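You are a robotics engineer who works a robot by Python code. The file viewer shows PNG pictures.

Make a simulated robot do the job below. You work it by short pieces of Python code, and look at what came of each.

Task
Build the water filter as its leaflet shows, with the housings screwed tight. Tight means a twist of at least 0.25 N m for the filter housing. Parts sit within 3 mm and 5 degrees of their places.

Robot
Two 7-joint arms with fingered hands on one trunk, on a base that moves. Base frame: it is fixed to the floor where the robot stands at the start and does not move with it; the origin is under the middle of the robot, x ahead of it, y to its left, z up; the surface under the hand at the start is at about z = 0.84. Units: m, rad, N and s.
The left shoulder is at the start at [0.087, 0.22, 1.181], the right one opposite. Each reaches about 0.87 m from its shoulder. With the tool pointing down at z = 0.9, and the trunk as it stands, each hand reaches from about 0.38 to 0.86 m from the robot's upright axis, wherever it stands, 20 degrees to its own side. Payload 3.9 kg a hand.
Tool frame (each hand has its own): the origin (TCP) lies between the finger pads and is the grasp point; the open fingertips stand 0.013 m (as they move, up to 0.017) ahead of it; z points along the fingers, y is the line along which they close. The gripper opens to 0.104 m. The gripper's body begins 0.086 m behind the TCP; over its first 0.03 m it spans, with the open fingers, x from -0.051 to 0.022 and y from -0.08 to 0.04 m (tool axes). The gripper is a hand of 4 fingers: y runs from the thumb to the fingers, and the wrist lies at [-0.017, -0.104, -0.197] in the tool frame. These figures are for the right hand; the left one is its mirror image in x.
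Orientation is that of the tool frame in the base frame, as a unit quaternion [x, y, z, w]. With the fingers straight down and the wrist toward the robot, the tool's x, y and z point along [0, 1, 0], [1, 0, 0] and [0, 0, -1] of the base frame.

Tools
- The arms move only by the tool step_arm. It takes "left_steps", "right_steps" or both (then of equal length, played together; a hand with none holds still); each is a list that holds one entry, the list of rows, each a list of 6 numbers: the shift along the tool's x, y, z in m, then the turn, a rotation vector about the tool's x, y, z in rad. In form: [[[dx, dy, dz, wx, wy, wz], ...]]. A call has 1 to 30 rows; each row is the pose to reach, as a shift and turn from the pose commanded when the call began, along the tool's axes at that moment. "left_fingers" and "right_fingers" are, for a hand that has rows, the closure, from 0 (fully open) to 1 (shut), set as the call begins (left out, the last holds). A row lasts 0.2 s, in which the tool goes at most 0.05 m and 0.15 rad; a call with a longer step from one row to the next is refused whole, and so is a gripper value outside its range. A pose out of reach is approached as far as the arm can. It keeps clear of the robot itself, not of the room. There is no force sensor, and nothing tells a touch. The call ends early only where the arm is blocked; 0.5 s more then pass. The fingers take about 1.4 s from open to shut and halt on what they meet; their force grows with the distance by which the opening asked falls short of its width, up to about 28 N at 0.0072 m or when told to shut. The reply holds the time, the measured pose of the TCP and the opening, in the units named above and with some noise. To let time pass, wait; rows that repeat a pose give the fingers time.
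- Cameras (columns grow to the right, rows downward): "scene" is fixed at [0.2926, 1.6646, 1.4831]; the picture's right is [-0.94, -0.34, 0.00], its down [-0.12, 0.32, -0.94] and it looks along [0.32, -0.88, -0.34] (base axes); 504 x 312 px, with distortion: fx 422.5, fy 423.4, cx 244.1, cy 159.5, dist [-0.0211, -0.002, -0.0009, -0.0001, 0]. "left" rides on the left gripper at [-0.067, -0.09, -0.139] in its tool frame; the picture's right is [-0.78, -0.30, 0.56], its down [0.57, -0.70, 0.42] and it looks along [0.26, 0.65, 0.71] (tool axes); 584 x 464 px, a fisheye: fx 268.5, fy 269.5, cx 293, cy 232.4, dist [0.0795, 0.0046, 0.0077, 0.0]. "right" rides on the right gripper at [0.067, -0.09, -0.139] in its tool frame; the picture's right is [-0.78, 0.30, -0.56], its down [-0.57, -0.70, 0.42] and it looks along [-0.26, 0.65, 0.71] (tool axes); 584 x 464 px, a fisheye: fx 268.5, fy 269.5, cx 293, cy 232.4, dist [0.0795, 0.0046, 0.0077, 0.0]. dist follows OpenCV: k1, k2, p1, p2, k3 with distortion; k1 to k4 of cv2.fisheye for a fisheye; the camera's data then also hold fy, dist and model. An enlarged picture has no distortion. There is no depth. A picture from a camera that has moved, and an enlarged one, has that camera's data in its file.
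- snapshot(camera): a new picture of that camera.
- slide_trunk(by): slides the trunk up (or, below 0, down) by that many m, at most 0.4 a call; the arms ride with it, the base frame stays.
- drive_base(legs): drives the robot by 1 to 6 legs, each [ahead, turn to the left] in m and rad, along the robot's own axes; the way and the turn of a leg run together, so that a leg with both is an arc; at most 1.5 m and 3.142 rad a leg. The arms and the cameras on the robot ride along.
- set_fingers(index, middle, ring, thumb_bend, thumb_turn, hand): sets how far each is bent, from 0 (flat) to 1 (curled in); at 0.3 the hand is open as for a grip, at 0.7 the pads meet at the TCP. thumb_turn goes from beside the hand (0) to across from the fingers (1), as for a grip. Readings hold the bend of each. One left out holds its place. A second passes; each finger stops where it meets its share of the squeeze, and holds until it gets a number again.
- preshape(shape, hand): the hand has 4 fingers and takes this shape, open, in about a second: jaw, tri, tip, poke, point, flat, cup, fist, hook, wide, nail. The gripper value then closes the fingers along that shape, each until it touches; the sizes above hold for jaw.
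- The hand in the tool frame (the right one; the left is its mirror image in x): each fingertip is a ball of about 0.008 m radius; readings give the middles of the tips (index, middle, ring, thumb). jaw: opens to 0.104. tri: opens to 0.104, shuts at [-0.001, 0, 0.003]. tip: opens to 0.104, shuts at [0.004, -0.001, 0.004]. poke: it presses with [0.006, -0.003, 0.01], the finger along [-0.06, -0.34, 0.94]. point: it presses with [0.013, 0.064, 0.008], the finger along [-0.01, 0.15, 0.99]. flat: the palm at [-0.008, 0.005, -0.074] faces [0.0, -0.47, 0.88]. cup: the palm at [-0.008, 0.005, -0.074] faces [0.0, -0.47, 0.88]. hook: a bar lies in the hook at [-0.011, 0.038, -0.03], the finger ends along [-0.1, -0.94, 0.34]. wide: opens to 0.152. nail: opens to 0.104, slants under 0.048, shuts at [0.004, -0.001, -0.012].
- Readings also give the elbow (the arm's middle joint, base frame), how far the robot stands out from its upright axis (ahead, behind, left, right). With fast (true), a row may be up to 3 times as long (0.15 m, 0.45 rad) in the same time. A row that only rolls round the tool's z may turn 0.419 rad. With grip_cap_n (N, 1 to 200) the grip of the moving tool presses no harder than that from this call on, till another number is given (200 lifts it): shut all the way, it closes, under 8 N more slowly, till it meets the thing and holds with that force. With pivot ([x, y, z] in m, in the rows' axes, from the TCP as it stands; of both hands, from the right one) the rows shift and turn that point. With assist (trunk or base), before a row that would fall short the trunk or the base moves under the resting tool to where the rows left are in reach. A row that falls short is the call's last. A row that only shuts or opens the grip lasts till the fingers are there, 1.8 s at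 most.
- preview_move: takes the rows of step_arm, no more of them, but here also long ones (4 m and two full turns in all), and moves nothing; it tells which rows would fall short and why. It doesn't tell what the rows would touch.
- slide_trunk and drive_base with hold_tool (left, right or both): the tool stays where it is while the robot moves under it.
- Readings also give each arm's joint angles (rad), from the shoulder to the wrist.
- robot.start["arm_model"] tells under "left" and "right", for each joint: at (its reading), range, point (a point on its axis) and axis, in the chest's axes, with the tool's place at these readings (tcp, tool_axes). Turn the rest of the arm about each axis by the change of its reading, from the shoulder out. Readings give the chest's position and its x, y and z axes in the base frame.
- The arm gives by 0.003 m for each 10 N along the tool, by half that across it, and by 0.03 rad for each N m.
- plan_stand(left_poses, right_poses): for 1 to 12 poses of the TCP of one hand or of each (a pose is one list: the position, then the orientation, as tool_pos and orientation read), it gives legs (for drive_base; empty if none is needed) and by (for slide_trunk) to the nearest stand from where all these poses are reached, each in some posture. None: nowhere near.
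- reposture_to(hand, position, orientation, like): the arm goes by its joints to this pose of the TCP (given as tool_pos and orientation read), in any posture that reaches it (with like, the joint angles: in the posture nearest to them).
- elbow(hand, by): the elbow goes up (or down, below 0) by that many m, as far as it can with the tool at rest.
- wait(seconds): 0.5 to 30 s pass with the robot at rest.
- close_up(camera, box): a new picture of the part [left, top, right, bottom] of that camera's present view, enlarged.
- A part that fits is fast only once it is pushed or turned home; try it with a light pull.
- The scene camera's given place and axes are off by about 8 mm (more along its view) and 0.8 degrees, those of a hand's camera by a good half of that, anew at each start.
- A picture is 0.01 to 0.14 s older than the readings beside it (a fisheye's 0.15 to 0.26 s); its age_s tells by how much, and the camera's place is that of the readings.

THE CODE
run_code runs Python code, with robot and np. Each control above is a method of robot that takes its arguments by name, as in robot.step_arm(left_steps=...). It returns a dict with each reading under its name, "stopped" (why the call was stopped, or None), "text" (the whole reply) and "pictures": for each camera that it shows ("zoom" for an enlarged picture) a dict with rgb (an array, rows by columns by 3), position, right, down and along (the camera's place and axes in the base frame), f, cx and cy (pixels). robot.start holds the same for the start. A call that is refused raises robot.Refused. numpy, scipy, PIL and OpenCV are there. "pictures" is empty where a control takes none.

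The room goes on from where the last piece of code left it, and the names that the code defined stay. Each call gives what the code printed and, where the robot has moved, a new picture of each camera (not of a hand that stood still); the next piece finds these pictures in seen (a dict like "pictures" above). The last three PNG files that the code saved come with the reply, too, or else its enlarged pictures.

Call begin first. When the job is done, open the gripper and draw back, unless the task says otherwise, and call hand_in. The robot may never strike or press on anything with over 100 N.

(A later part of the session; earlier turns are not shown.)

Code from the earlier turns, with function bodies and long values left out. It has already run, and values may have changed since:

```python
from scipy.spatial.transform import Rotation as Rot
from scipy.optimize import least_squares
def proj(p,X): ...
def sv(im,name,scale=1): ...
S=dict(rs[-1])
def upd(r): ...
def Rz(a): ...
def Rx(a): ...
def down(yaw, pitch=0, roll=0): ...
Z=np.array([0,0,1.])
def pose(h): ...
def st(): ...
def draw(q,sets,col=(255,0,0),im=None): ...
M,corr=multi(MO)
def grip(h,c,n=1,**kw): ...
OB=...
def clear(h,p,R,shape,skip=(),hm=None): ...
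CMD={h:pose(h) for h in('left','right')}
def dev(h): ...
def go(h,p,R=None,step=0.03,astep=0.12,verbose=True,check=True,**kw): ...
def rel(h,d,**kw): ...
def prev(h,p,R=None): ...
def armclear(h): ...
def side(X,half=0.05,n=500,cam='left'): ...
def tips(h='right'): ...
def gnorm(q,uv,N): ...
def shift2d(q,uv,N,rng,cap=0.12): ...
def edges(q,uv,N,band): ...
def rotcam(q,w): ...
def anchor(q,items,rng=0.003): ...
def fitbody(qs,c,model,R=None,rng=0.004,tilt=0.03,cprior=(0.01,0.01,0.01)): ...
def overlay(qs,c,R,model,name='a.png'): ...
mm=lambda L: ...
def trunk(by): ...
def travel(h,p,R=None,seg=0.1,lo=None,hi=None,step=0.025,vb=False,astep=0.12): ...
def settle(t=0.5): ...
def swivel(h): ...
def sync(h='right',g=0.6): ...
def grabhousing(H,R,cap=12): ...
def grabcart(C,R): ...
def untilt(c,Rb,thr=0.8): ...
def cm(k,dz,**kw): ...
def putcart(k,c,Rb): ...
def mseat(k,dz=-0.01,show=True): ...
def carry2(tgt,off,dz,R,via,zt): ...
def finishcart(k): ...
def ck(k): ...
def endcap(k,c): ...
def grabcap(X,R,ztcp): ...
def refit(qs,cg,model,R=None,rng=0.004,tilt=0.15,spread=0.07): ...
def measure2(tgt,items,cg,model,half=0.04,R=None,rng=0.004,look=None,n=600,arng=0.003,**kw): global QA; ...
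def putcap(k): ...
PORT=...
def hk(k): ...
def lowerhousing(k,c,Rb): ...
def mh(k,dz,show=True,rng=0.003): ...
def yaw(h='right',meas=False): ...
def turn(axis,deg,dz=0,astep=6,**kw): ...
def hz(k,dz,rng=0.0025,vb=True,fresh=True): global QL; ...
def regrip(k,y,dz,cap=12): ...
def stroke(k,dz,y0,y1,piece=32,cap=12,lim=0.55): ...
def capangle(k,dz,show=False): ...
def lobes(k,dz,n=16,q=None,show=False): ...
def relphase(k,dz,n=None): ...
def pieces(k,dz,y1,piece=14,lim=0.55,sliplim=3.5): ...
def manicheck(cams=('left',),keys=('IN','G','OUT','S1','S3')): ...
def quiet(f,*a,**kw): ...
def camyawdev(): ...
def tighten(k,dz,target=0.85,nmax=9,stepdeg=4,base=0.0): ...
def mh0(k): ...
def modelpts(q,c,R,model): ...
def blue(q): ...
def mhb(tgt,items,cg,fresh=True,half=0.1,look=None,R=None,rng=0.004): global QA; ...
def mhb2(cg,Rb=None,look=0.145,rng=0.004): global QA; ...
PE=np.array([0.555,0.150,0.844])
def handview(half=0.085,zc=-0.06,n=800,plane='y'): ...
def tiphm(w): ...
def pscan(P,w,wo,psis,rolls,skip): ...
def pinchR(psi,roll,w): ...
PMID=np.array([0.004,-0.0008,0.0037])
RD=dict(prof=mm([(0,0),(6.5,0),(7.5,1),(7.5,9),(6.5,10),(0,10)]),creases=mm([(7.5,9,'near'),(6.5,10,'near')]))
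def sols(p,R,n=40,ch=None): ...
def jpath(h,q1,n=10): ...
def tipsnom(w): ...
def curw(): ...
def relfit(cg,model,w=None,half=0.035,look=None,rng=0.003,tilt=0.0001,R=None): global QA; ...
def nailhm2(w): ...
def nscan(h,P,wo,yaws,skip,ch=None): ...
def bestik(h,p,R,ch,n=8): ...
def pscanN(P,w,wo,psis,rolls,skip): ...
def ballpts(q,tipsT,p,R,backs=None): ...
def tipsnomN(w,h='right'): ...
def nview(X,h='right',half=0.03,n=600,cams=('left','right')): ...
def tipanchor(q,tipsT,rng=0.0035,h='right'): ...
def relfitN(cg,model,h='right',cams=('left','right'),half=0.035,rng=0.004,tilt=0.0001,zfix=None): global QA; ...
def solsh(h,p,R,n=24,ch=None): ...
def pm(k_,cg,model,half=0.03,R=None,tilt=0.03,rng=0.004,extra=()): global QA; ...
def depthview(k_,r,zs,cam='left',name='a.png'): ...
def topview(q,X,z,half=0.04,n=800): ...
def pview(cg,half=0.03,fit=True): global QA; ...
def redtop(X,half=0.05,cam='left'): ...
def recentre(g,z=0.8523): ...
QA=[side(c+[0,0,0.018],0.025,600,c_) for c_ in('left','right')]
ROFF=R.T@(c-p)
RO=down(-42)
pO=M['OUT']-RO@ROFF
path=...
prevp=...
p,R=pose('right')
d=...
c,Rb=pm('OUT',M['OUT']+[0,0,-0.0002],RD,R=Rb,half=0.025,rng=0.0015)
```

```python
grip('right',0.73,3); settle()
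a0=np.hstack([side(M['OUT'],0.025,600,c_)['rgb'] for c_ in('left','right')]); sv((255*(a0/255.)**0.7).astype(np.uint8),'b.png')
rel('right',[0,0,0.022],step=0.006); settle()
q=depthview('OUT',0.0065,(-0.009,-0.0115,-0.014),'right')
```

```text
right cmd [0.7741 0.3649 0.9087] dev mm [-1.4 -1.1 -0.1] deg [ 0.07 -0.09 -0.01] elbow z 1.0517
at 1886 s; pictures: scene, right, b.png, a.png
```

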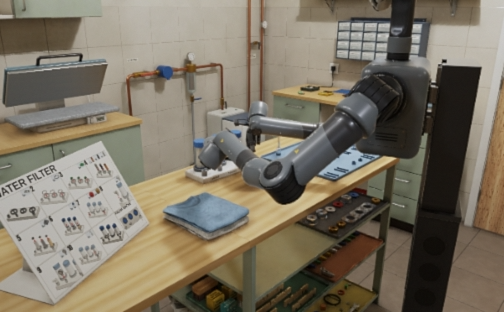

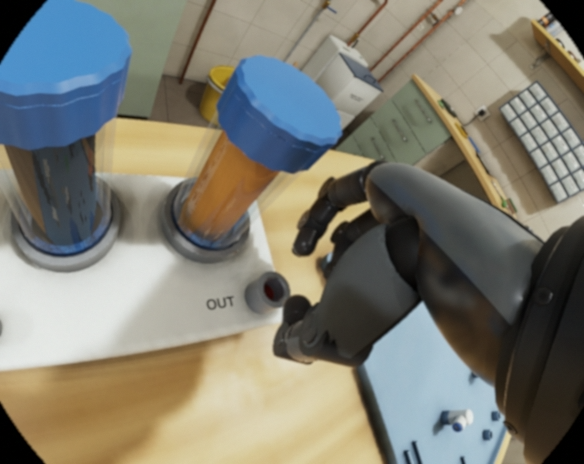

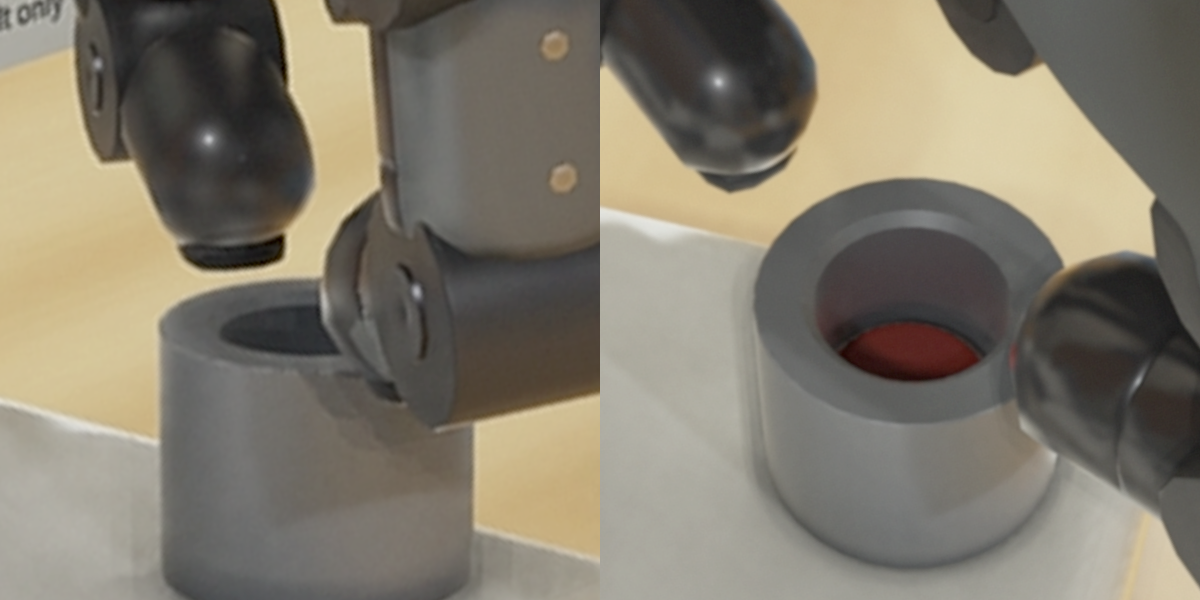

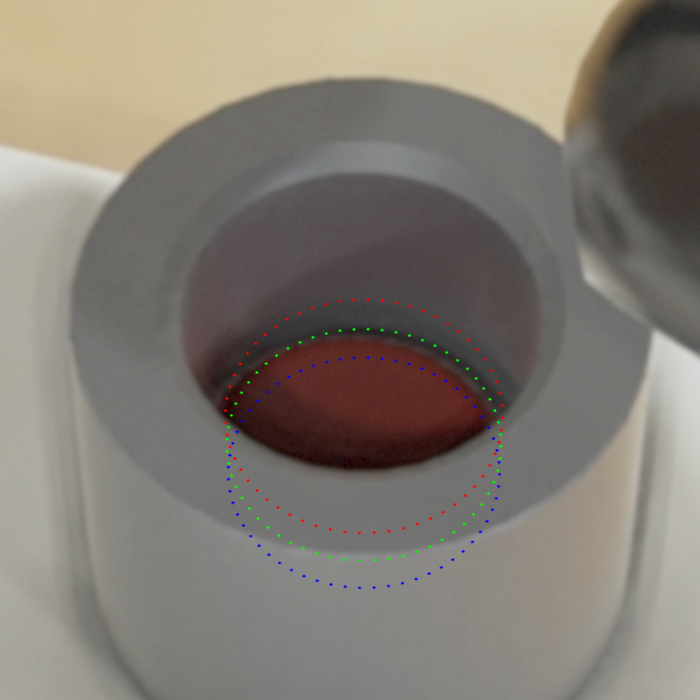

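```python
go('right',[0.70,0.35,0.94],RO,step=0.015)
travel('right',[0.64,0.22,1.0],down(0),lo=45,hi=75)
trunk(1.33-S['chest position'][2])
upd(robot.preshape(shape='tip',hand='right')); grip('right',0.55,3,grip_cap_n=6)
RE=pinchR(90,20,0.034)
travel('right',[0.60,0.16,0.99],down(40),lo=45,hi=70); print(S['right_joint angles'],swivel('right'))
travel('right',[0.555,0.157,0.95],RE,lo=45,hi=70); print(S['right_joint angles'],swivel('right'),armclear('right'))
go('left',[0.58,0.60,1.02],down(-55,42),verbose=False); go('left',[0.53,0.40,0.95],down(-72,45))
settle()
qs=[side(PE+[0,0.007,0.022],0.03,750,c_) for c_ in('left','right')]
EB=dict(prof=mm([(0,0),(9.6,0),(9.6,36.5),(7.6,38.5),(0,38.5)]),creases=mm([(9.6,12,'near'),(7.6,38.5,'near')]))
cE,Rb,inl=fitbody(qs,PE,EB,tilt=0.0001,rng=0.005); print(cE,inl); overlay(qs,cE,Rb,EB)
```

```text
right cmd [0.7  0.35 0.94] dev mm [-0.4 -1.   1.3] deg [-0.03 -0.16 -0.01] elbow z 1.0286
right cmd [0.64 0.22 1.  ] dev [-0.1  0.2  0.9] [-0.13 -0.19 -0.17] q [-0.4  1.2  0.1  2.3  0.6 -1.2  0.9] elbow z 1.1747 gap 0.0273
left (array([0.1543, 2.1414, 1.7   ]), array([-0.1035,  0.1592,  0.1677]))
right (array([-0.8595,  0.1128, -0.6   ]), array([-0.1257, -0.1917, -0.1688]))
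chest 1.2775 1.3317
right cmd [0.6  0.16 0.99] dev [-0.4 -1.9 -0.4] [ 0.11 -0.03  0.08] q [-0.6  1.   0.4  2.1  1.3 -1.  -0.3] elbow z 1.2084 gap 0.0461
[-0.614, 0.99, 0.396, 2.115, 1.272, -0.967, -0.326] (np.float64(71.97330033142278), np.float64(0.22797860725965924))
right cmd [0.555 0.157 0.95 ] dev [-2.  -0.8 -0.3] [ 0.15 -0.18  0.06] q [-0.7  0.8  0.5  2.1  1.5 -1.1 -1.4] elbow z 1.1726 gap 0.0461
[-0.677, 0.763, 0.466, 2.105, 1.524, -1.086, -1.426] (np.float64(66.31069137821811), np.float64(0.21251954587056418)) (0.1846, 'gauge')
left cmd [0.58 0.6  1.02] dev mm [-1.6  2.4  2.9] deg [-0.02  0.17  0.12] elbow z 1.1345
left cmd [0.53 0.4  0.95] dev mm [ 0.4  2.3 -0.6] deg [ 0.14 -0.27  0.29] elbow z 1.0894
[0.5538 0.147  0.8429] [np.float64(0.32), np.float64(0.1)]
at 1908 s; pictures: scene, right, left, a.png
```

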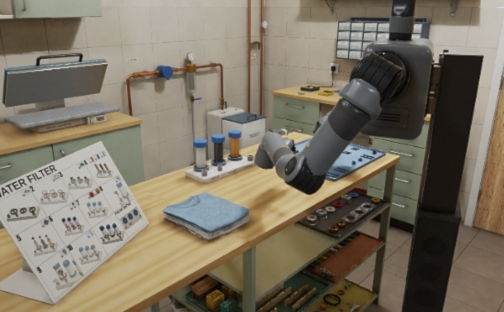

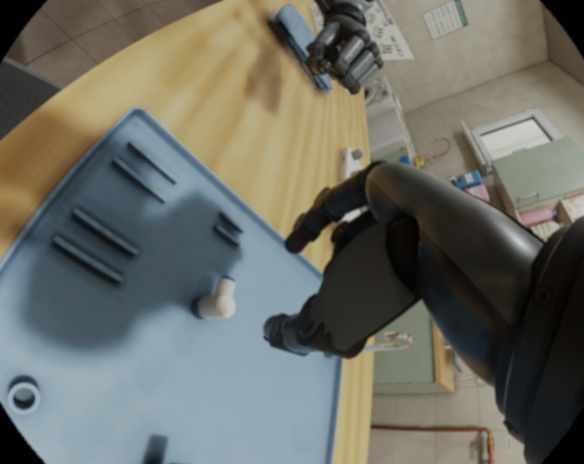

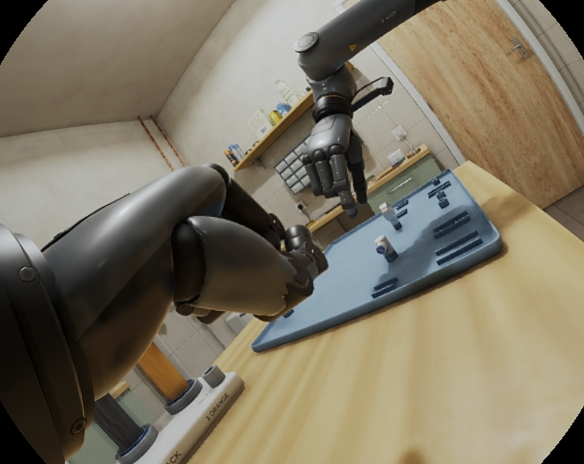

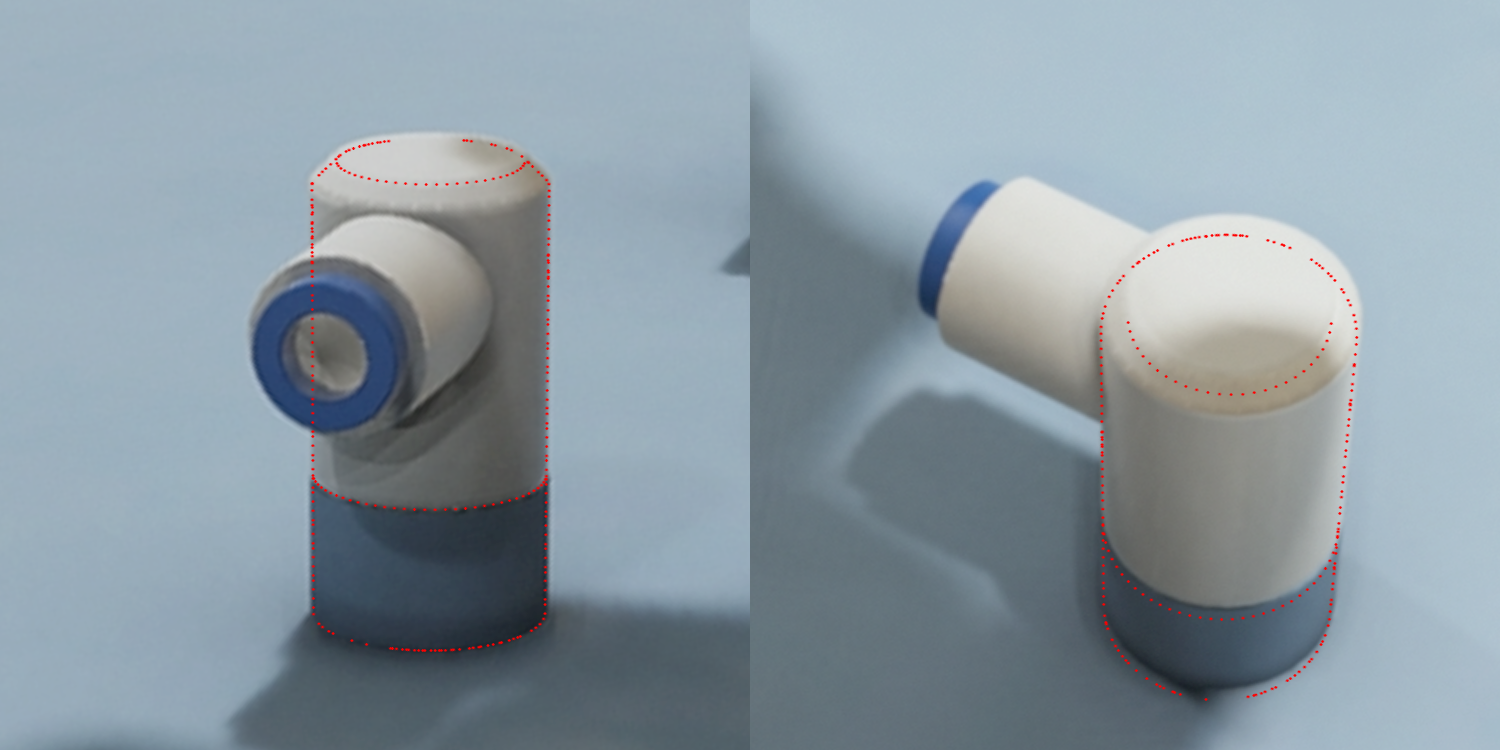

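```python
def partpts(q,c,R,parts):
    Ps=[];Ns=[]
    for m,off,Rp in parts:
        Pb,N=modelpts(q,c+R@off,R@Rp,m); Ps.append(Pb@Rp.T+off); Ns.append(N)
    return np.vstack(Ps),np.vstack(Ns)
def fitparts(qs,c,parts,R=None,rng=0.003,rprior=(0.05,0.05,0.1),cprior=(0.01,0.01,0.01)):
    c0=np.array(c,float); c=c0.copy(); R=np.eye(3) if R is None else R; Rin=R; x=np.zeros(6)
    for it in range(4):
        data=[]
        for q in qs:
            gnorm(q,np.zeros((1,2)),np.zeros((1,2)))
            Pb,N=partpts(q,c,R,parts); uv=proj(q,Pb@R.T+c); px=q['f']/np.linalg.norm(c-q['position'])
            sh=shift2d(q,uv,N,int(rng*px)) if it==0 else 0
            e,g=edges(q,uv+sh,N,(6,5,4,2.5)[it]); data.append((q,Pb[g],N[g],e[g],len(N)))
        def f(x,sep=False):
            Rn=Rot.from_rotvec(x[3:]).as_matrix()@Rin
            o=[((proj(q,Pb@Rn.T+c0+x[:3])-e)*N).sum(1) for q,Pb,N,e,_ in data]
            return o if sep else np.r_[np.concatenate(o),x[3:]/rprior*3,x[:3]/cprior*3]
        if it==0: x=least_squares(f,x,loss='soft_l1',f_scale=1.0,x_scale=[1e-3]*3+[1e-2]*3).x
        x=least_squares(f,x,loss='cauchy',f_scale=1.0,x_scale=[1e-3]*3+[1e-2]*3).x
        c=c0+x[:3]; R=Rot.from_rotvec(x[3:]).as_matrix()@Rin
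    return c,R,np.array([round((abs(o)<1.2).sum()/max(1,d[4]),2) for o,d in zip(f(x,True),data)])
def overparts(qs,c,R,parts,name='a.png'):
    ims=[]
    for q in qs:
        im=(255*(q['rgb']/255.)**0.75).astype(np.uint8)
        if 'apts' in q: draw(q,[q['apts'][::2]],(0,255,255),im)
        draw(q,[partpts(q,c,R,parts)[0][::2]@R.T+c],(255,0,0),im); ims.append(im)
    sv(np.hstack(ims),name)
def rep(R): return 'heading %.1f tilt %s'%(np.degrees(np.arctan2(R[1,0],R[0,0])),np.degrees(R[:2,2]).round(1))
EB=dict(prof=mm([(0,0),(9.6,0),(9.6,37),(7.6,39),(0,39)]),creases=mm([(9.6,12,'near'),(9.6,37,'near')]))
qa=[anchor(q,[(cE,EB)],0.003) for q in qs]; print([q['anch'] for q in qa])
ARM=dict(prof=mm([(0,8),(7.5,8),(7.5,21.2),(6.7,22),(6.3,22),(6.3,24.5),(3.5,24.5),(0,24.5)]),creases=mm([(6.3,24.5),(3.5,24.5)]),zlo=0.0105)
RY=Rx(-90); print(RY@[0,0,1])
ca,Ra,inl=fitparts(qa,cE+[0,0,0.028],[(ARM,np.zeros(3),RY)],rprior=(0.001,0.001,0.03),cprior=(0.0003,0.01,0.01)); print((ca-cE)*1000,rep(Ra),inl)
overparts(qa,ca,Ra,[(ARM,np.zeros(3),RY)])
```

```text
[(array([-0.1,  0.1]), np.float64(0.38)), (array([ 0.4, -1.1]), np.float64(0.42))]
[0. 1. 0.]
[-1.6891  0.0811 30.885 ] heading -4.0 tilt [0.2 5.1] [0.54 0.5 ]
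at 1908 s; pictures: a.png
```

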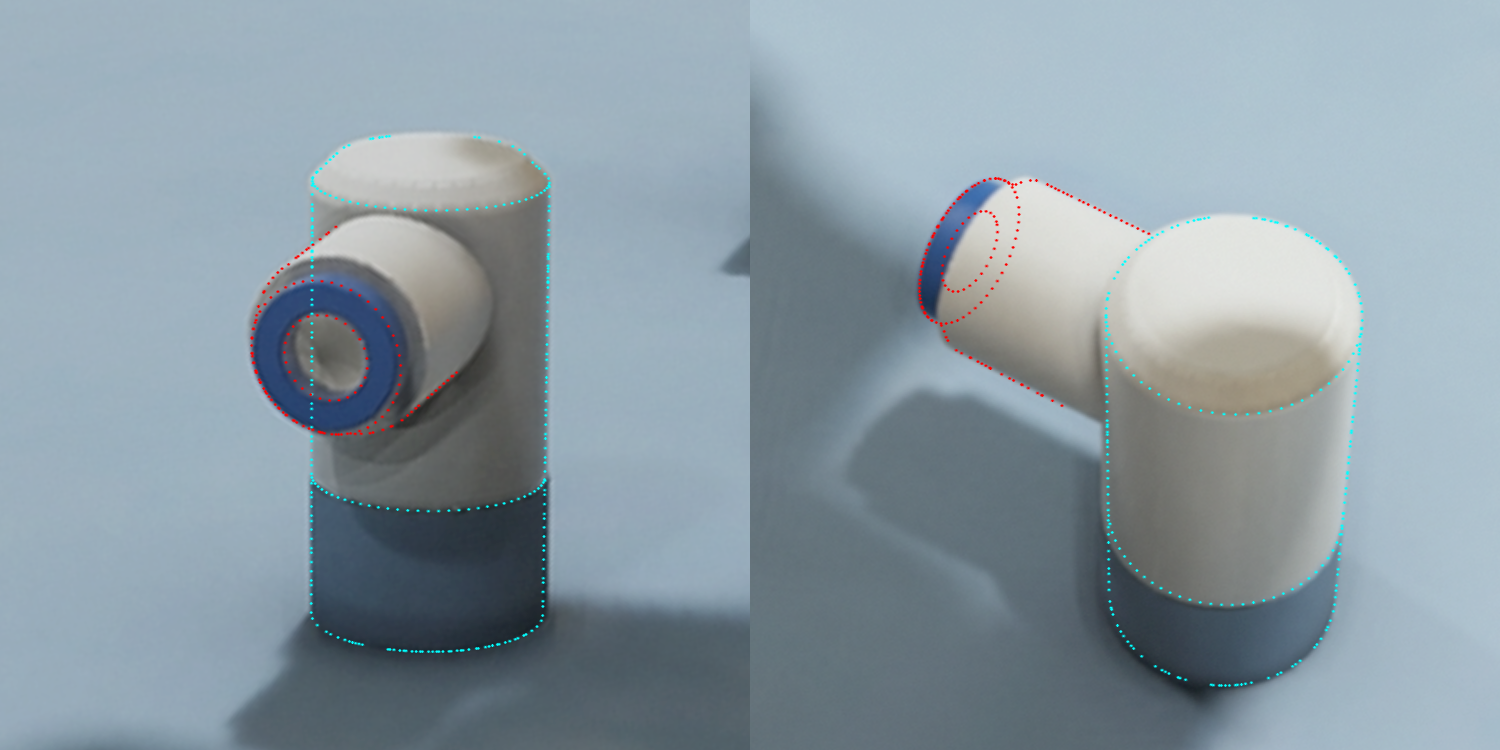

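```python
def fitparts(qs,c,parts,R=None,rng=0.003,rprior=(0.05,0.05,0.1),cprior=(0.01,0.01,0.01)):
    c0=np.array(c,float); c=c0.copy(); R=np.eye(3) if R is None else R; Rin=R; x=np.zeros(6)
    for it in range(4):
        data=[]
        for q in qs:
            gnorm(q,np.zeros((1,2)),np.zeros((1,2)))
            Pb,N=partpts(q,c,R,parts); uv=proj(q,Pb@R.T+c); px=q['f']/np.linalg.norm(c-q['position'])
            sh=shift2d(q,uv,N,int(rng*px)) if it==0 else 0
            e,g=edges(q,uv+sh,N,(6,6,4,3)[it]); data.append((q,Pb[g],N[g],e[g],len(N)))
        def f(x,s,sep=False):
            Rn=Rot.from_rotvec(x[3:]).as_matrix()@Rin
            o=[((proj(q,Pb@Rn.T+c0+x[:3])-e)*N).sum(1) for q,Pb,N,e,_ in data]
            if sep: return o
            r=np.concatenate(o); return np.r_[np.sign(r)*s*np.sqrt(np.log1p((r/s)**2)),x[3:]/rprior*4,x[:3]/cprior*4]
        for s in ((12,4,1.5) if it==0 else (1.5,)): x=least_squares(f,x,args=(s,),x_scale=[1e-3]*3+[1e-2]*3).x
        c=c0+x[:3]; R=Rot.from_rotvec(x[3:]).as_matrix()@Rin
    return c,R,np.array([round((abs(o)<1.5).sum()/max(1,d[4]),2) for o,d in zip(f(x,1,True),data)])
ARM=dict(prof=mm([(0,8),(7.7,8),(7.7,21.1),(6.8,22),(6.3,22),(6.3,24.5),(3.5,24.5),(0,24.5)]),zlo=0.0105)
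EBD=dict(prof=mm([(0,0),(9.6,0),(9.6,25),(7.6,27),(0,27)]),creases=mm([(9.6,0,'near'),(9.6,25,'near')]))
ELB=[(EBD,np.zeros(3),np.eye(3)),(ARM,np.array([0,0,0.0167]),RY)]
c,Rb,inl=fitparts(qa,cE+[0,0,0.012],ELB); print(c,rep(Rb),inl)
EM=np.array([0,0.00745,0.0167])
OB['elbow']=[(cE[0],cE[1],0.01,0.883),(cE[0],cE[1]+0.016,0.009,0.881)]
print('IN'); pscan(M['IN']+EM,0.034,0.046,(88,),(5,10,15,20,25),('IN',))
print('pick'); pscan(cE+[0,0,0.012]+EM,0.034,0.046,(90,),(10,15,20,25),('elbow',))
def relparts(cg,parts,Rg=None,half=0.04,rng=0.004,rprior=(0.002,0.002,0.02),pt=np.zeros(3)):
    global QA
    settle(); w=curw(); p,Rt=pose('right'); mid=p+Rt@tipsnom(w).mean(0)
    QA=[tipanchor(side((mid+cg+pt)/2,half,700,c_),tipsnom(w)) for c_ in('left','right')]
    c,Rb,inl=fitparts(QA,cg,parts,Rg,rng,rprior); overparts(QA,c,Rb,parts); e=mid-(c+Rb@pt)
    print('w %.1f'%(w*1000),'pinch minus target (mm)',(e*1000).round(2),'part',c,rep(Rb),inl,[q['anch'] for q in QA]); return e,c,Rb
pE=cE+[0,0,0.012]+EM-RE@PMID
go('right',pE+[0,0,0.04],RE,step=0.012); sync(); go('right',pE+[0,0,0.024],RE,step=0.006)
e,c,Rb=relparts(cE+[0,0,0.012],ELB,pt=EM)
```

```text
[0.5535 0.1475 0.855 ] heading 0.3 tilt [ 0.8 -1.1] [0.58 0.39]
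IN
roll 5 88:3S1
roll 10 88:9S1
roll 15 88:13S1
roll 20 88:17S1
roll 25 88:20S1
pick
roll 10 90:36rails
roll 15 90:36rails
roll 20 90:36rails
roll 25 90:36rails
right cmd [0.5564 0.1546 0.9164] dev mm [-0.6 -2.  -1.4] deg [ 0.14 -0.07  0.05] elbow z 1.1616
right cmd [0.5564 0.1546 0.9004] dev mm [-0.  -0.6  0.1] deg [ 0.14 -0.07  0.05] elbow z 1.1566
w 46.8 pinch minus target (mm) [-2.45 -0.2  23.55] part [0.5561 0.1467 0.8555] heading 0.3 tilt [-0.  -0.1] [0.53 0.47] [(array([2. , 0.3]), np.float64(0.49)), (array([-2.2,  1.2]), np.float64(0.55))]
at 1911 s; pictures: scene, right, a.png
```

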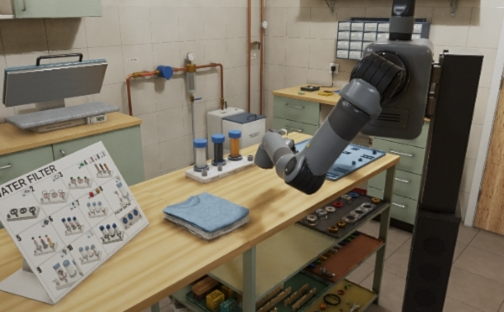

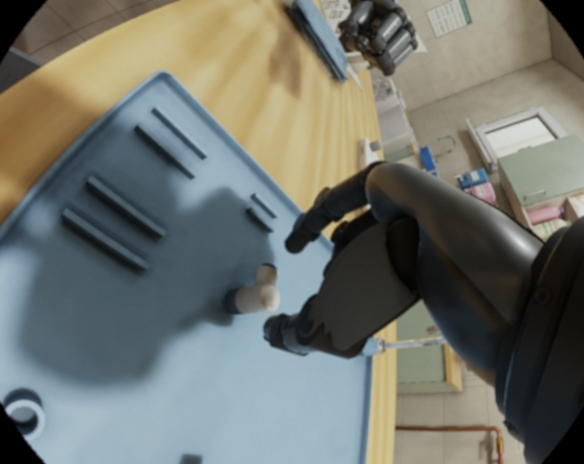

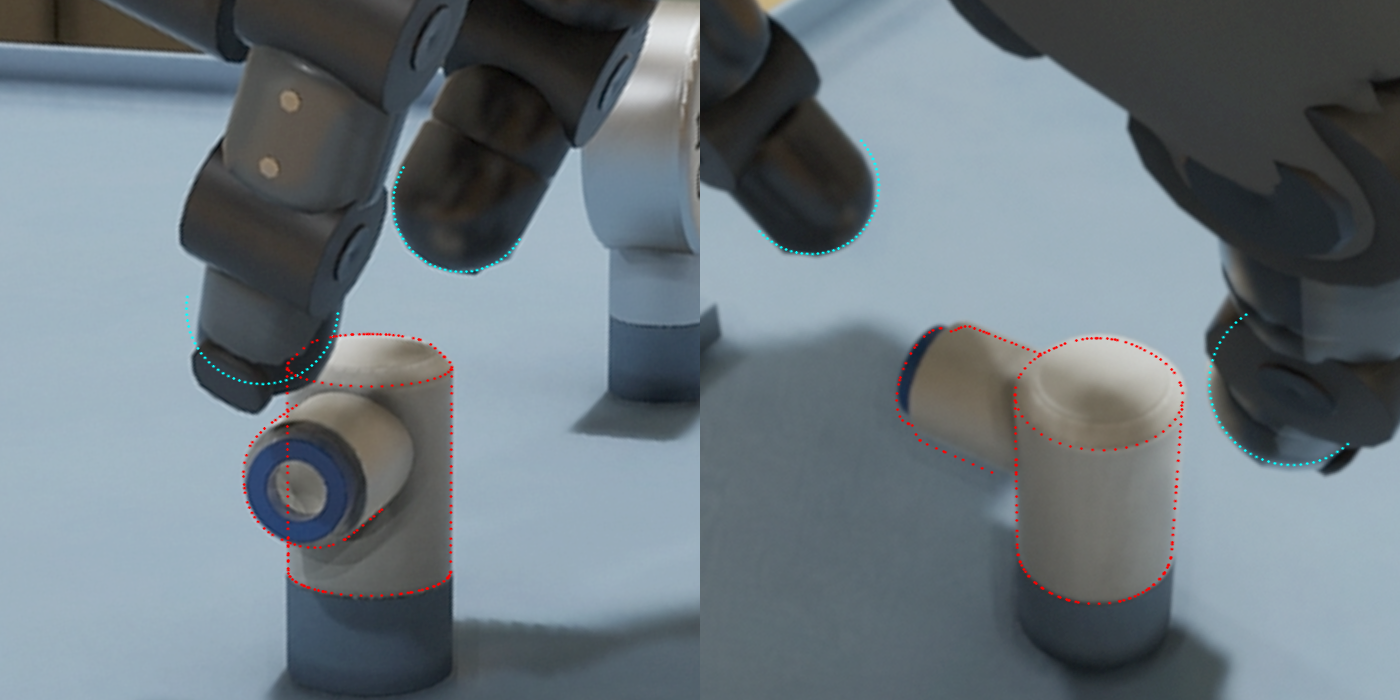

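```python
rel('right',[-e[0]*0.9,-e[1],-0.004],step=0.003,verbose=False); rel('right',[0,0,-e[2]+0.004],step=0.004)
grip('right',0.61,2)
e,c,Rb=relparts(c,ELB,pt=EM,half=0.035)
for i in range(2):
    if np.abs(e).max()<0.0008: break
    rel('right',-e*0.7,verbose=False); e,c,Rb=relparts(c,ELB,pt=EM,half=0.035)
```

```text
right cmd [0.5586 0.1548 0.8769] dev mm [-0.8  1.5  0.2] deg [ 0.14 -0.07  0.05] elbow z 1.149
w 40.8 pinch minus target (mm) [-1.49 -0.94  2.51] part [0.5566 0.1495 0.8533] heading -1.5 tilt [-0.  0.] [0.44 0.21] [(array([ 3.2, -1.5]), np.float64(0.34)), (array([1.1, 0.9]), np.float64(0.51))]
w 40.8 pinch minus target (mm) [-1.2  -0.06  0.63] part [0.5574 0.1496 0.8533] heading -2.2 tilt [ 0. -0.] [0.18 0.42] [(array([ 3.3, -1.6]), np.float64(0.34)), (array([1.5, 0.3]), np.float64(0.55))]
w 40.8 pinch minus target (mm) [ 2.49  2.04 -2.26] part [0.5561 0.1477 0.8565] heading 0.3 tilt [-0. -0.] [0.17 0.51] [(array([2.4, 3.4]), np.float64(0.34)), (array([0.5, 1. ]), np.float64(0.51))]
at 1916 s; pictures: scene, right, a.png
```

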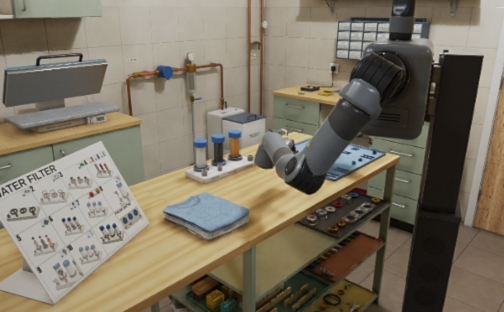

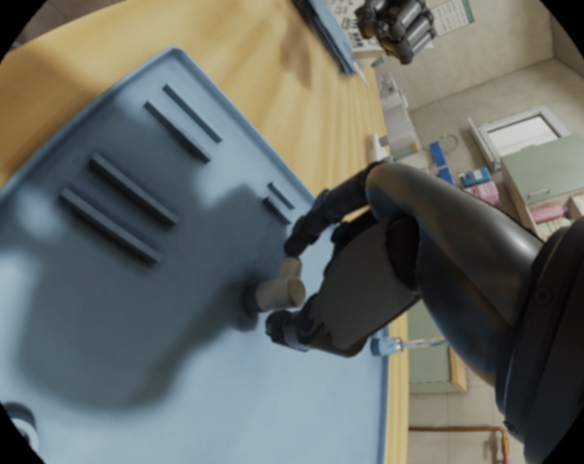

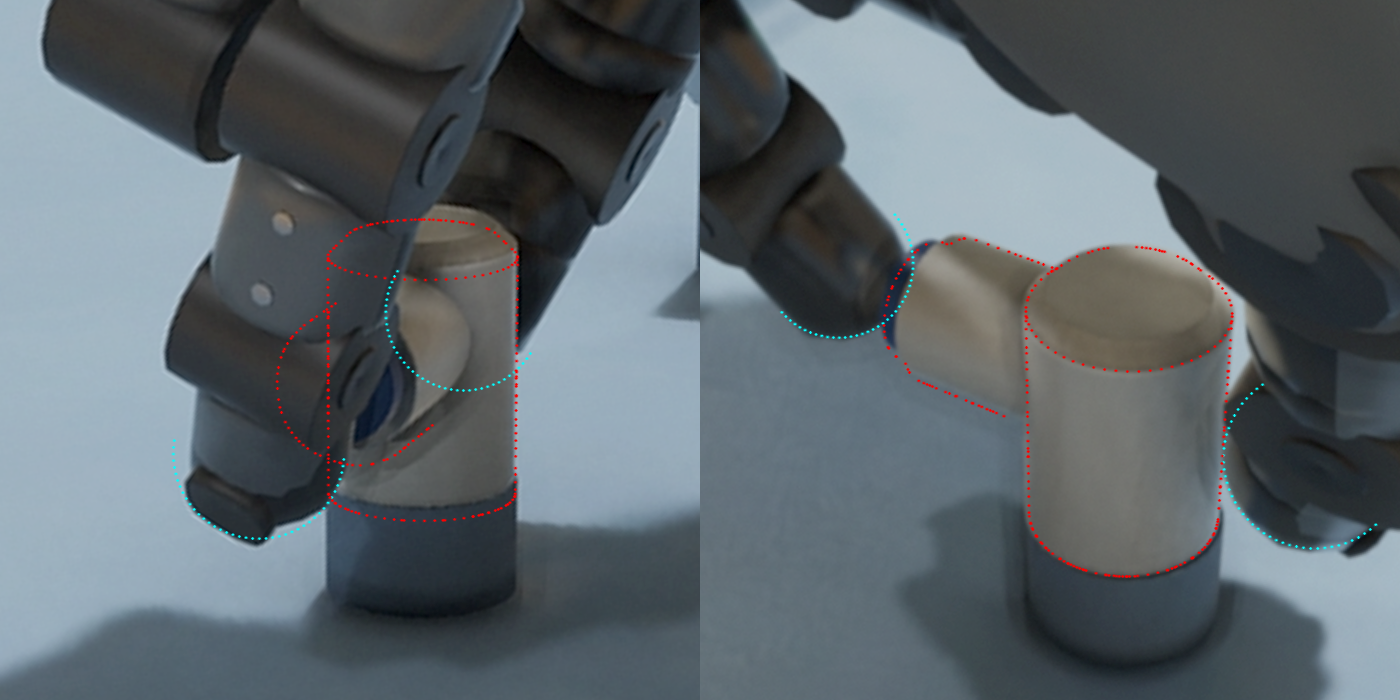

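```python
def anchorparts(q,c,R,parts,rng=0.004):
    gnorm(q,np.zeros((1,2)),np.zeros((1,2))); Pb,N=partpts(q,c,R,parts); Pw=Pb@R.T+c
    px=q['f']/np.linalg.norm(Pw.mean(0)-q['position']); uv=proj(q,Pw); sh=shift2d(q,uv,N,int(rng*px)); w=np.zeros(3)
    for it in range(2):
        e,g=edges(q,uv+sh if it==0 else proj(rotcam(q,w),Pw),N,4)
        f=lambda w: np.r_[((proj(rotcam(q,w),Pw[g])-e[g])*N[g]).sum(1),w@q['along']/0.0007]
        w=least_squares(f,w,loss='cauchy',f_scale=1.0,x_scale=1e-3).x
    r=f(w)[:-1]; q=rotcam(q,w); q['anch']=(np.round(sh/px*1000,1),round((abs(r)<1.5).sum()/len(N),2)); q['apts']=Pw; return q
def ballcirc(q,b,r=0.008):
    a=b-q['position']; a/=np.linalg.norm(a); e1=np.cross(a,Z); e1/=np.linalg.norm(e1); e2=np.cross(a,e1); th=np.linspace(0,2*np.pi,60)
    return b+r*(np.outer(np.cos(th),e1)+np.outer(np.sin(th),e2))
def ideal(c,R,parts,pt,axis,half=0.04,n=750):
    global QA
    settle(); w=curw(); mid=c+R@pt; QA=[anchorparts(side(mid,half,n,c_),c,R,parts) for c_ in('left','right')]; ims=[]
    for q in QA:
        im=(255*(q['rgb']/255.)**0.65).astype(np.uint8); draw(q,[q['apts'][::2]],(0,255,255),im)
        draw(q,[ballcirc(q,mid+s*(w/2+0.0081)*np.array(axis)) for s in(1,-1)],(255,255,0),im); ims.append(im)
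    sv(np.hstack(ims),'a.png'); t=tips()[[0,3]]; print('w',w,'tips-mid',((t-mid)*1000).round(1).tolist(),[q['anch'] for q in QA])
cE1=np.array([0.5555,0.1475,0.8552]); ideal(cE1,np.eye(3),ELB,EM,[0,1,0])
```

```text
w 0.04084691592728343 tips-mid [[2.3, 30.1, -0.6], [2.6, -27.0, -0.5]] [(array([1.6, 0.6]), np.float64(0.5)), (array([ 0.8, -0.3]), np.float64(0.49))]
at 1917 s; pictures: scene, a.png
```

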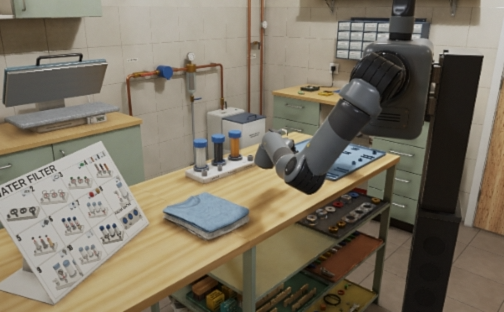

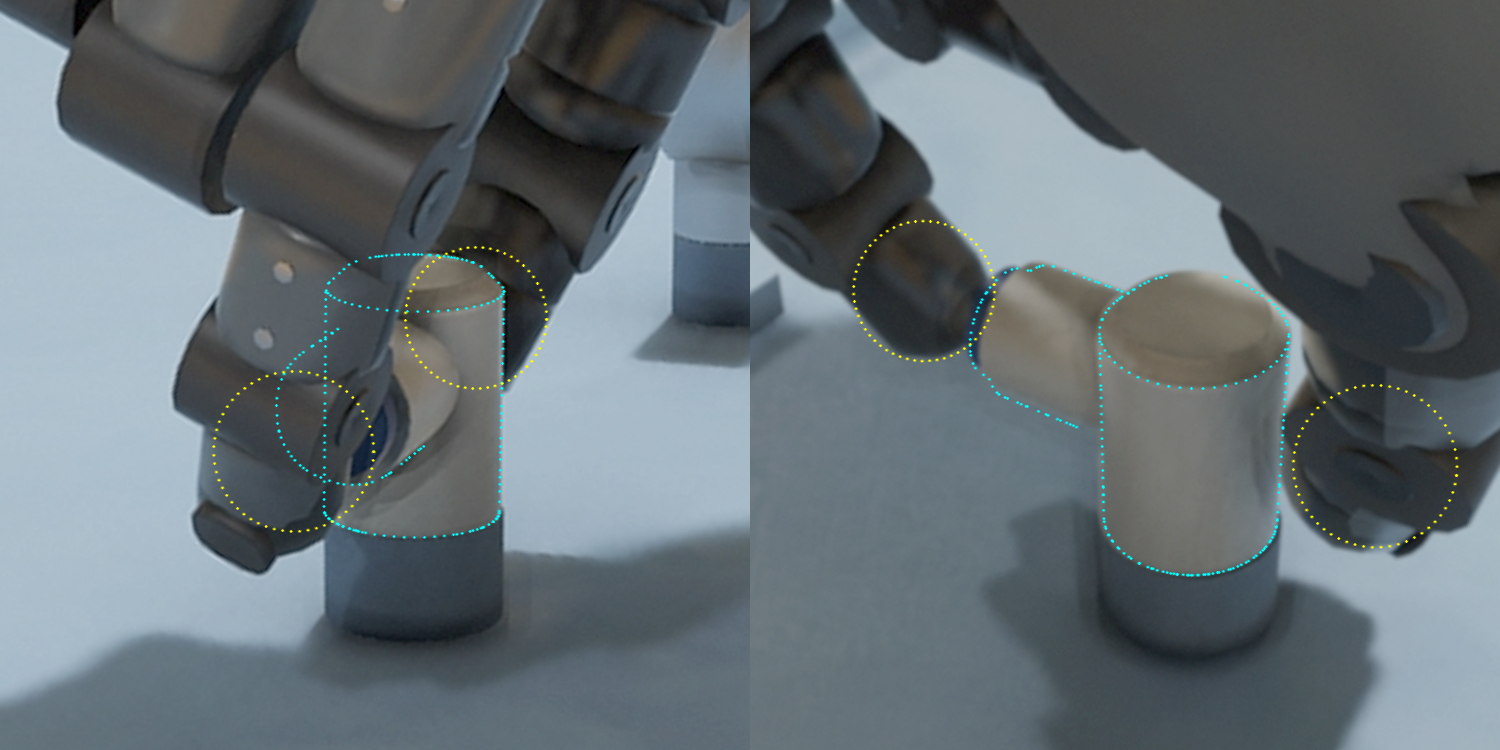

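```python
rel('right',[-0.0021,-0.0011,0.0019],step=0.002); ideal(cE1,np.eye(3),ELB,EM,[0,1,0])
```

```text
right cmd [0.5584 0.1544 0.8766] dev mm [-0.3  1.   1.7] deg [ 0.14 -0.07  0.05] elbow z 1.1526
w 0.04084691592728343 tips-mid [[-1.2, 28.2, 1.8], [-0.9, -29.0, 1.9]] [(array([1.5, 0.6]), np.float64(0.48)), (array([0.3, 0.7]), np.float64(0.48))]
at 1918 s; pictures: scene, a.png
```

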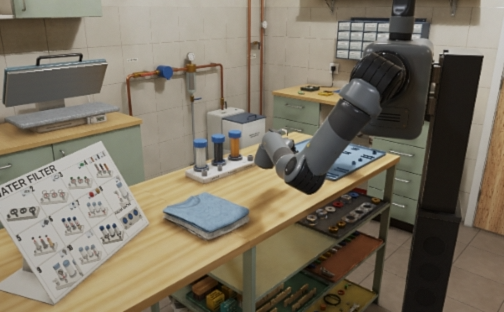

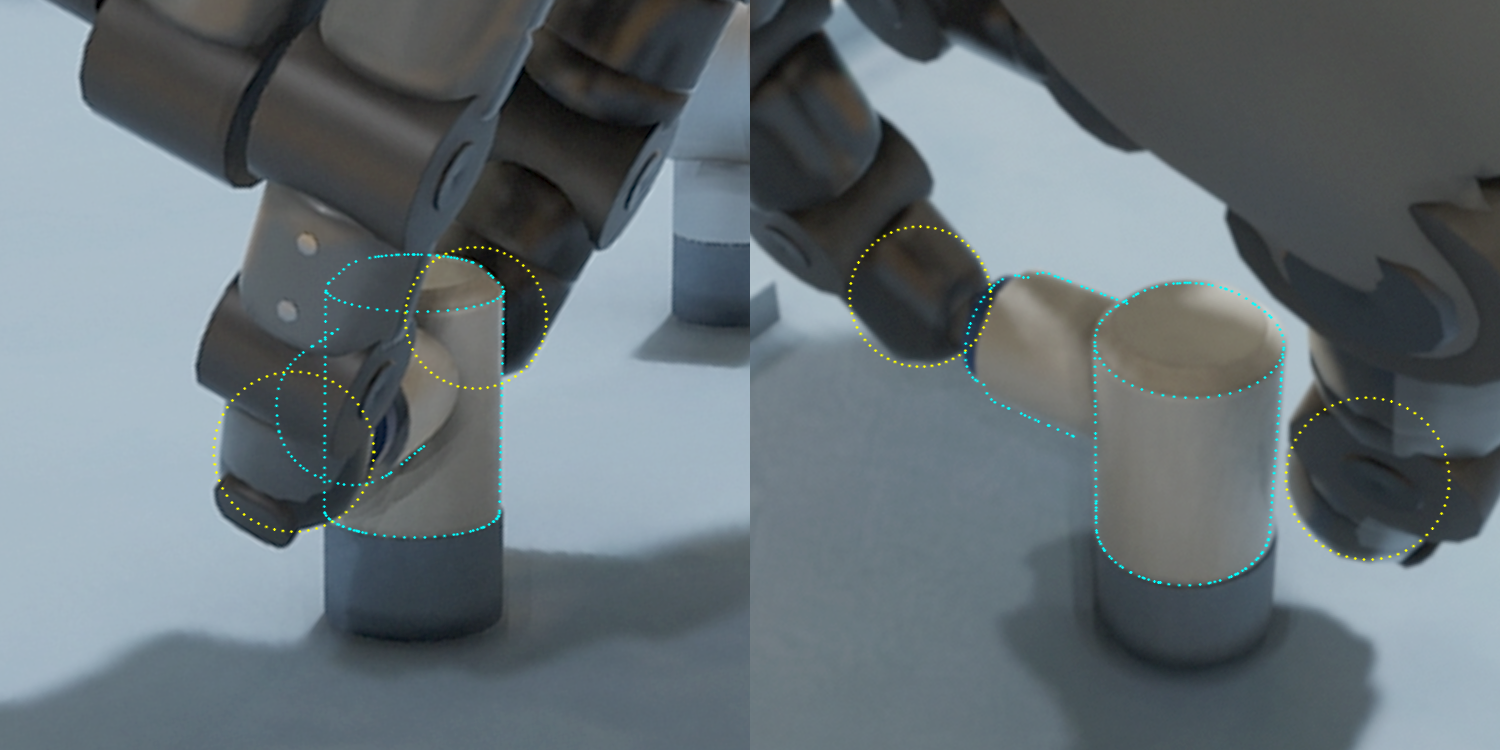

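```python
grip('right',1.0,3,grip_cap_n=8); print(S['right_finger_gap'],S['right_fingertips'],dev('right')[0])
rel('right',[0,0,0.006],step=0.002); settle(); a0=np.hstack([side(cE1+[0,0.005,0.012],0.035,600,c_)['rgb'] for c_ in('left','right')])
rel('right',[0,0,0.014],step=0.003); settle(); print(S['right_finger_gap'],S['right_fingertips'])
QA=[side(cE1+[0,0.005,0.022],0.035,600,c_) for c_ in('left','right')]
sv((255*(np.vstack([a0,np.hstack([q['rgb'] for q in QA])])/255.)**0.7).astype(np.uint8),'a.png')
```

```text
0.0294 [[0.0087, 0.0219, 0.0037], [-0.0109, -0.0038, -0.0542], [-0.0302, -0.0057, -0.0617], [-0.0008, -0.0223, 0.0027]] [-0.477   0.8507  1.7255]
right cmd [0.5584 0.1544 0.8826] dev mm [-0.2  0.1  2.4] deg [ 0.14 -0.07  0.05] elbow z 1.151
right cmd [0.5584 0.1544 0.8966] dev mm [-0.1 -0.3  1.6] deg [ 0.14 -0.07  0.05] elbow z 1.1554
0.0294 [[0.0087, 0.0219, 0.0037], [-0.0112, -0.002, -0.0569], [-0.0299, -0.0041, -0.0643], [-0.0001, -0.0232, 0.0036]]
at 1923 s; pictures: scene, right, a.png
```

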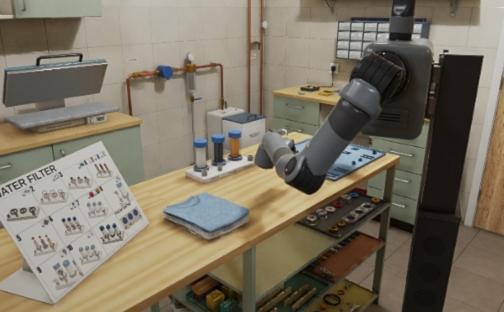

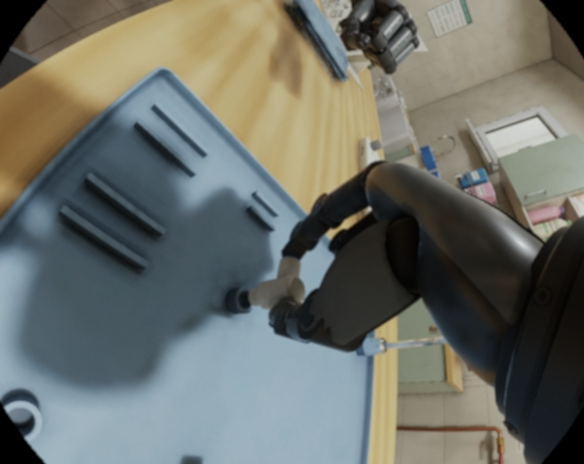

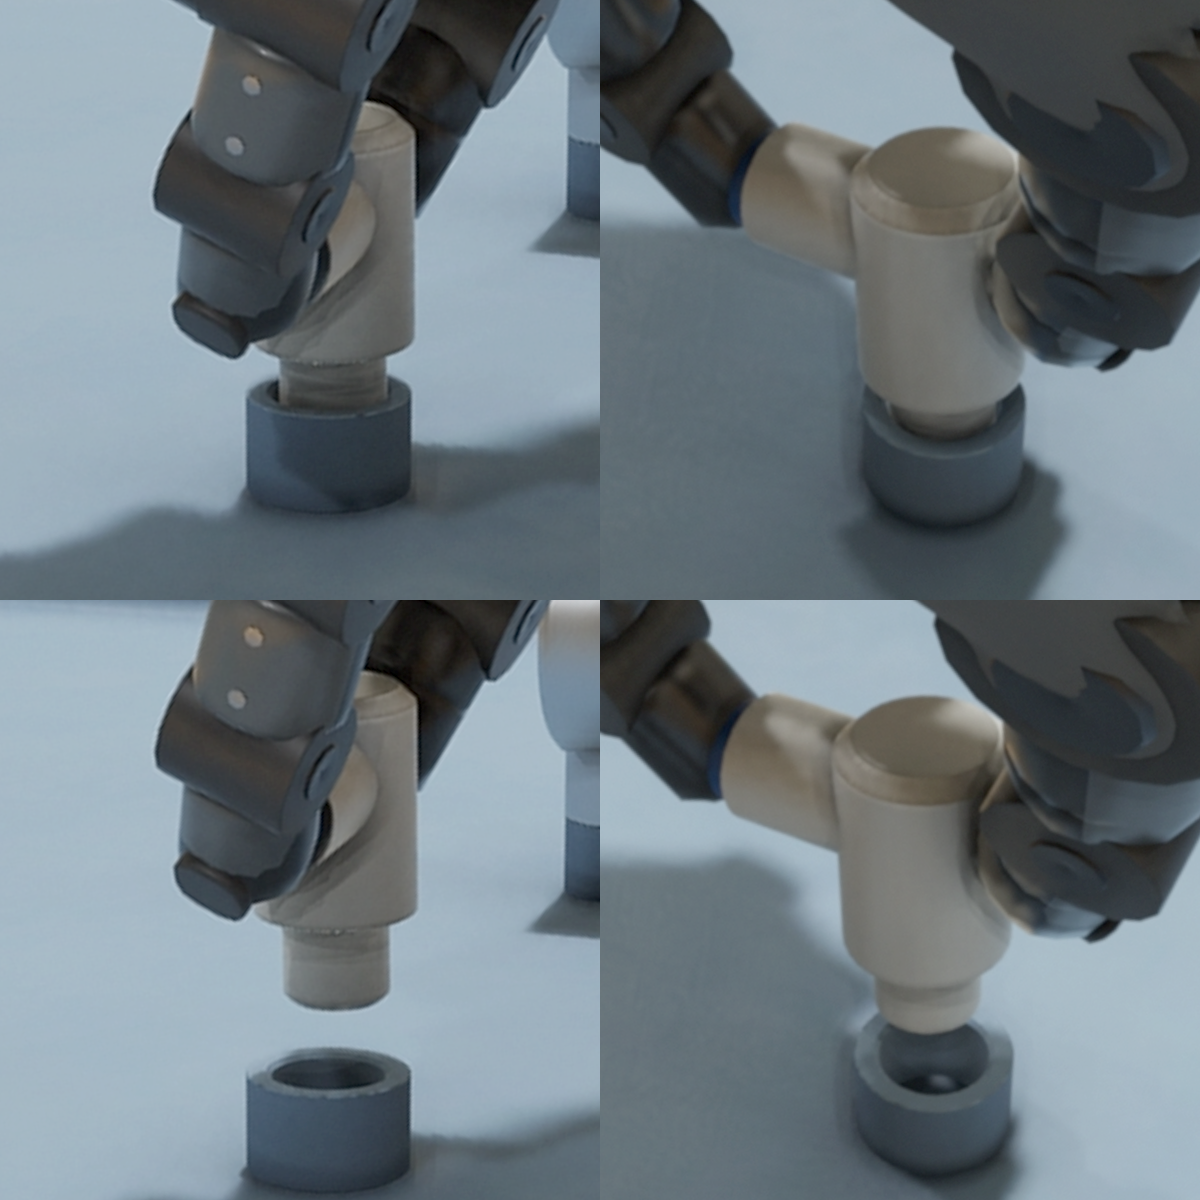

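```python
EBD=dict(prof=mm([(0,-12),(5,-12),(6.05,-11),(6.05,0),(9.6,0),(9.6,25),(7.6,27),(0,27)]),creases=mm([(9.6,0,'near'),(9.6,25,'near')]))
ELB=[(EBD,np.zeros(3),np.eye(3)),(ARM,np.array([0,0,0.0167]),RY)]
c,Rb,inl=fitparts(QA,cE1+[0,0,0.02],ELB); print(c,rep(Rb),inl); overparts(QA,c,Rb,ELB,'b.png')
p,R=pose('right'); EOFF=R.T@(c-p); ERB=R.T@Rb; print(EOFF*1000)
del OB['elbow']
go('left',[0.56,0.56,1.02],down(-58,42),verbose=False); go('left',[0.62,0.76,1.03],down(-35,40),verbose=False); go('left',[0.68,0.82,0.99],down(-26,42))
MY=-2.2; RI=Rz(MY)@RE; pI=M['IN']-RI@EOFF
rel('right',[0,0,0.06],step=0.012)
travel('right',[0.64,0.40,0.96],RI,step=0.015,lo=40,hi=75); assert S['right_finger_gap']>0.025
travel('right',[0.72,pI[1],0.95],RI,step=0.015,lo=40,hi=75); print(prev('right',pI,RI),clear('right',pI,RI,None,('IN',),tiphm(0.032)))
go('right',pI+[0,0,0.03],RI,step=0.012); print(S['right_joint angles'],S['right_finger_gap'])
def pmp(k_,parts,cg,Rg,half=0.04,rng=0.004,tip=0.012,rprior=(0.05,0.05,0.05),zl=0.5,n=700):
    global QA
    settle(); look=M[k_]*(1-zl)+cg*zl+[0,0,0.003]
    QA=[anchor(side(look,half,n,c_),[(M[k_],PORT[k_])],0.004) for c_ in('left','right')]
    c,Rb,inl=fitparts(QA,cg,parts,Rg,rng,rprior); overparts(QA,c,Rb,parts); t=c+Rb@[0,0,-tip]-M[k_]
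    print('base mm',((c-M[k_])*1000).round(2),'tip',(t*1000).round(2),rep(Rb),inl,[q['anch'] for q in QA],'dev',dev('right')[0].round(1)); return c,Rb,t
sync(); go('right',pI+[0,0,0.02],RI,step=0.005)
p,R=pose('right'); c,Rb,t=pmp('IN',ELB,p+R@EOFF,R@ERB,half=0.045,zl=0.7)
```

```text
[0.553  0.1473 0.8767] heading 1.8 tilt [-0.4  1.4] [0.26 0.58]
[11.0679 -8.7142 18.2065]
left cmd [0.68 0.82 0.99] dev mm [-0.7 -0.5  1.8] deg [ 0.04 -0.31 -0.07] elbow z 1.1385
right cmd [0.5584 0.1544 0.9566] dev mm [ 0.1 -0.7  0. ] deg [ 0.14 -0.07  0.05] elbow z 1.1728
right cmd [0.64 0.4  0.96] dev [-1.1  2.1 -0.6] [0.14 0.   0.19] q [-0.1  0.7 -0.2  2.1  0.8 -1.  -0.7] elbow z 1.1082 gap 0.0297
right cmd [0.72   0.6311 0.95  ] dev [-1.9  0.6 -0.4] [ 0.12 -0.    0.3 ] q [ 0.6  0.5 -0.7  1.5  0.6 -0.9 -0.3] elbow z 1.1283 gap 0.0297
every row is in reach
right fingertips at the last pose, as now bent (base frame): [[0.983, 0.286, 0.906], [0.966, 0.265, 0.968], [0.978, 0.254, 0.981], [0.965, 0.245, 0.907]] (0.0139, 'S1')
right cmd [0.7905 0.6311 0.9403] dev mm [-1.2  0.9  2.3] deg [ 0.02 -0.13  0.28] elbow z 1.1565
[0.787, 0.4, -0.717, 1.129, 0.834, -0.768, -0.552] 0.0297
right cmd [0.7905 0.6311 0.9303] dev mm [ 0.6 -0.   0.4] deg [ 0.02 -0.13  0.28] elbow z 1.1571
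base mm [ 1.55  0.03 18.6 ] tip [ 1.72 -0.27  6.61] heading -3.4 tilt [-0.8  1.4] [0.51 0.44] [(array([-0.1,  0.1]), np.float64(0.54)), (array([0.4, 0.3]), np.float64(0.38))] dev [0.3 0.1 0.2]
at 1944 s; pictures: scene, right, left, b.png, a.png
```

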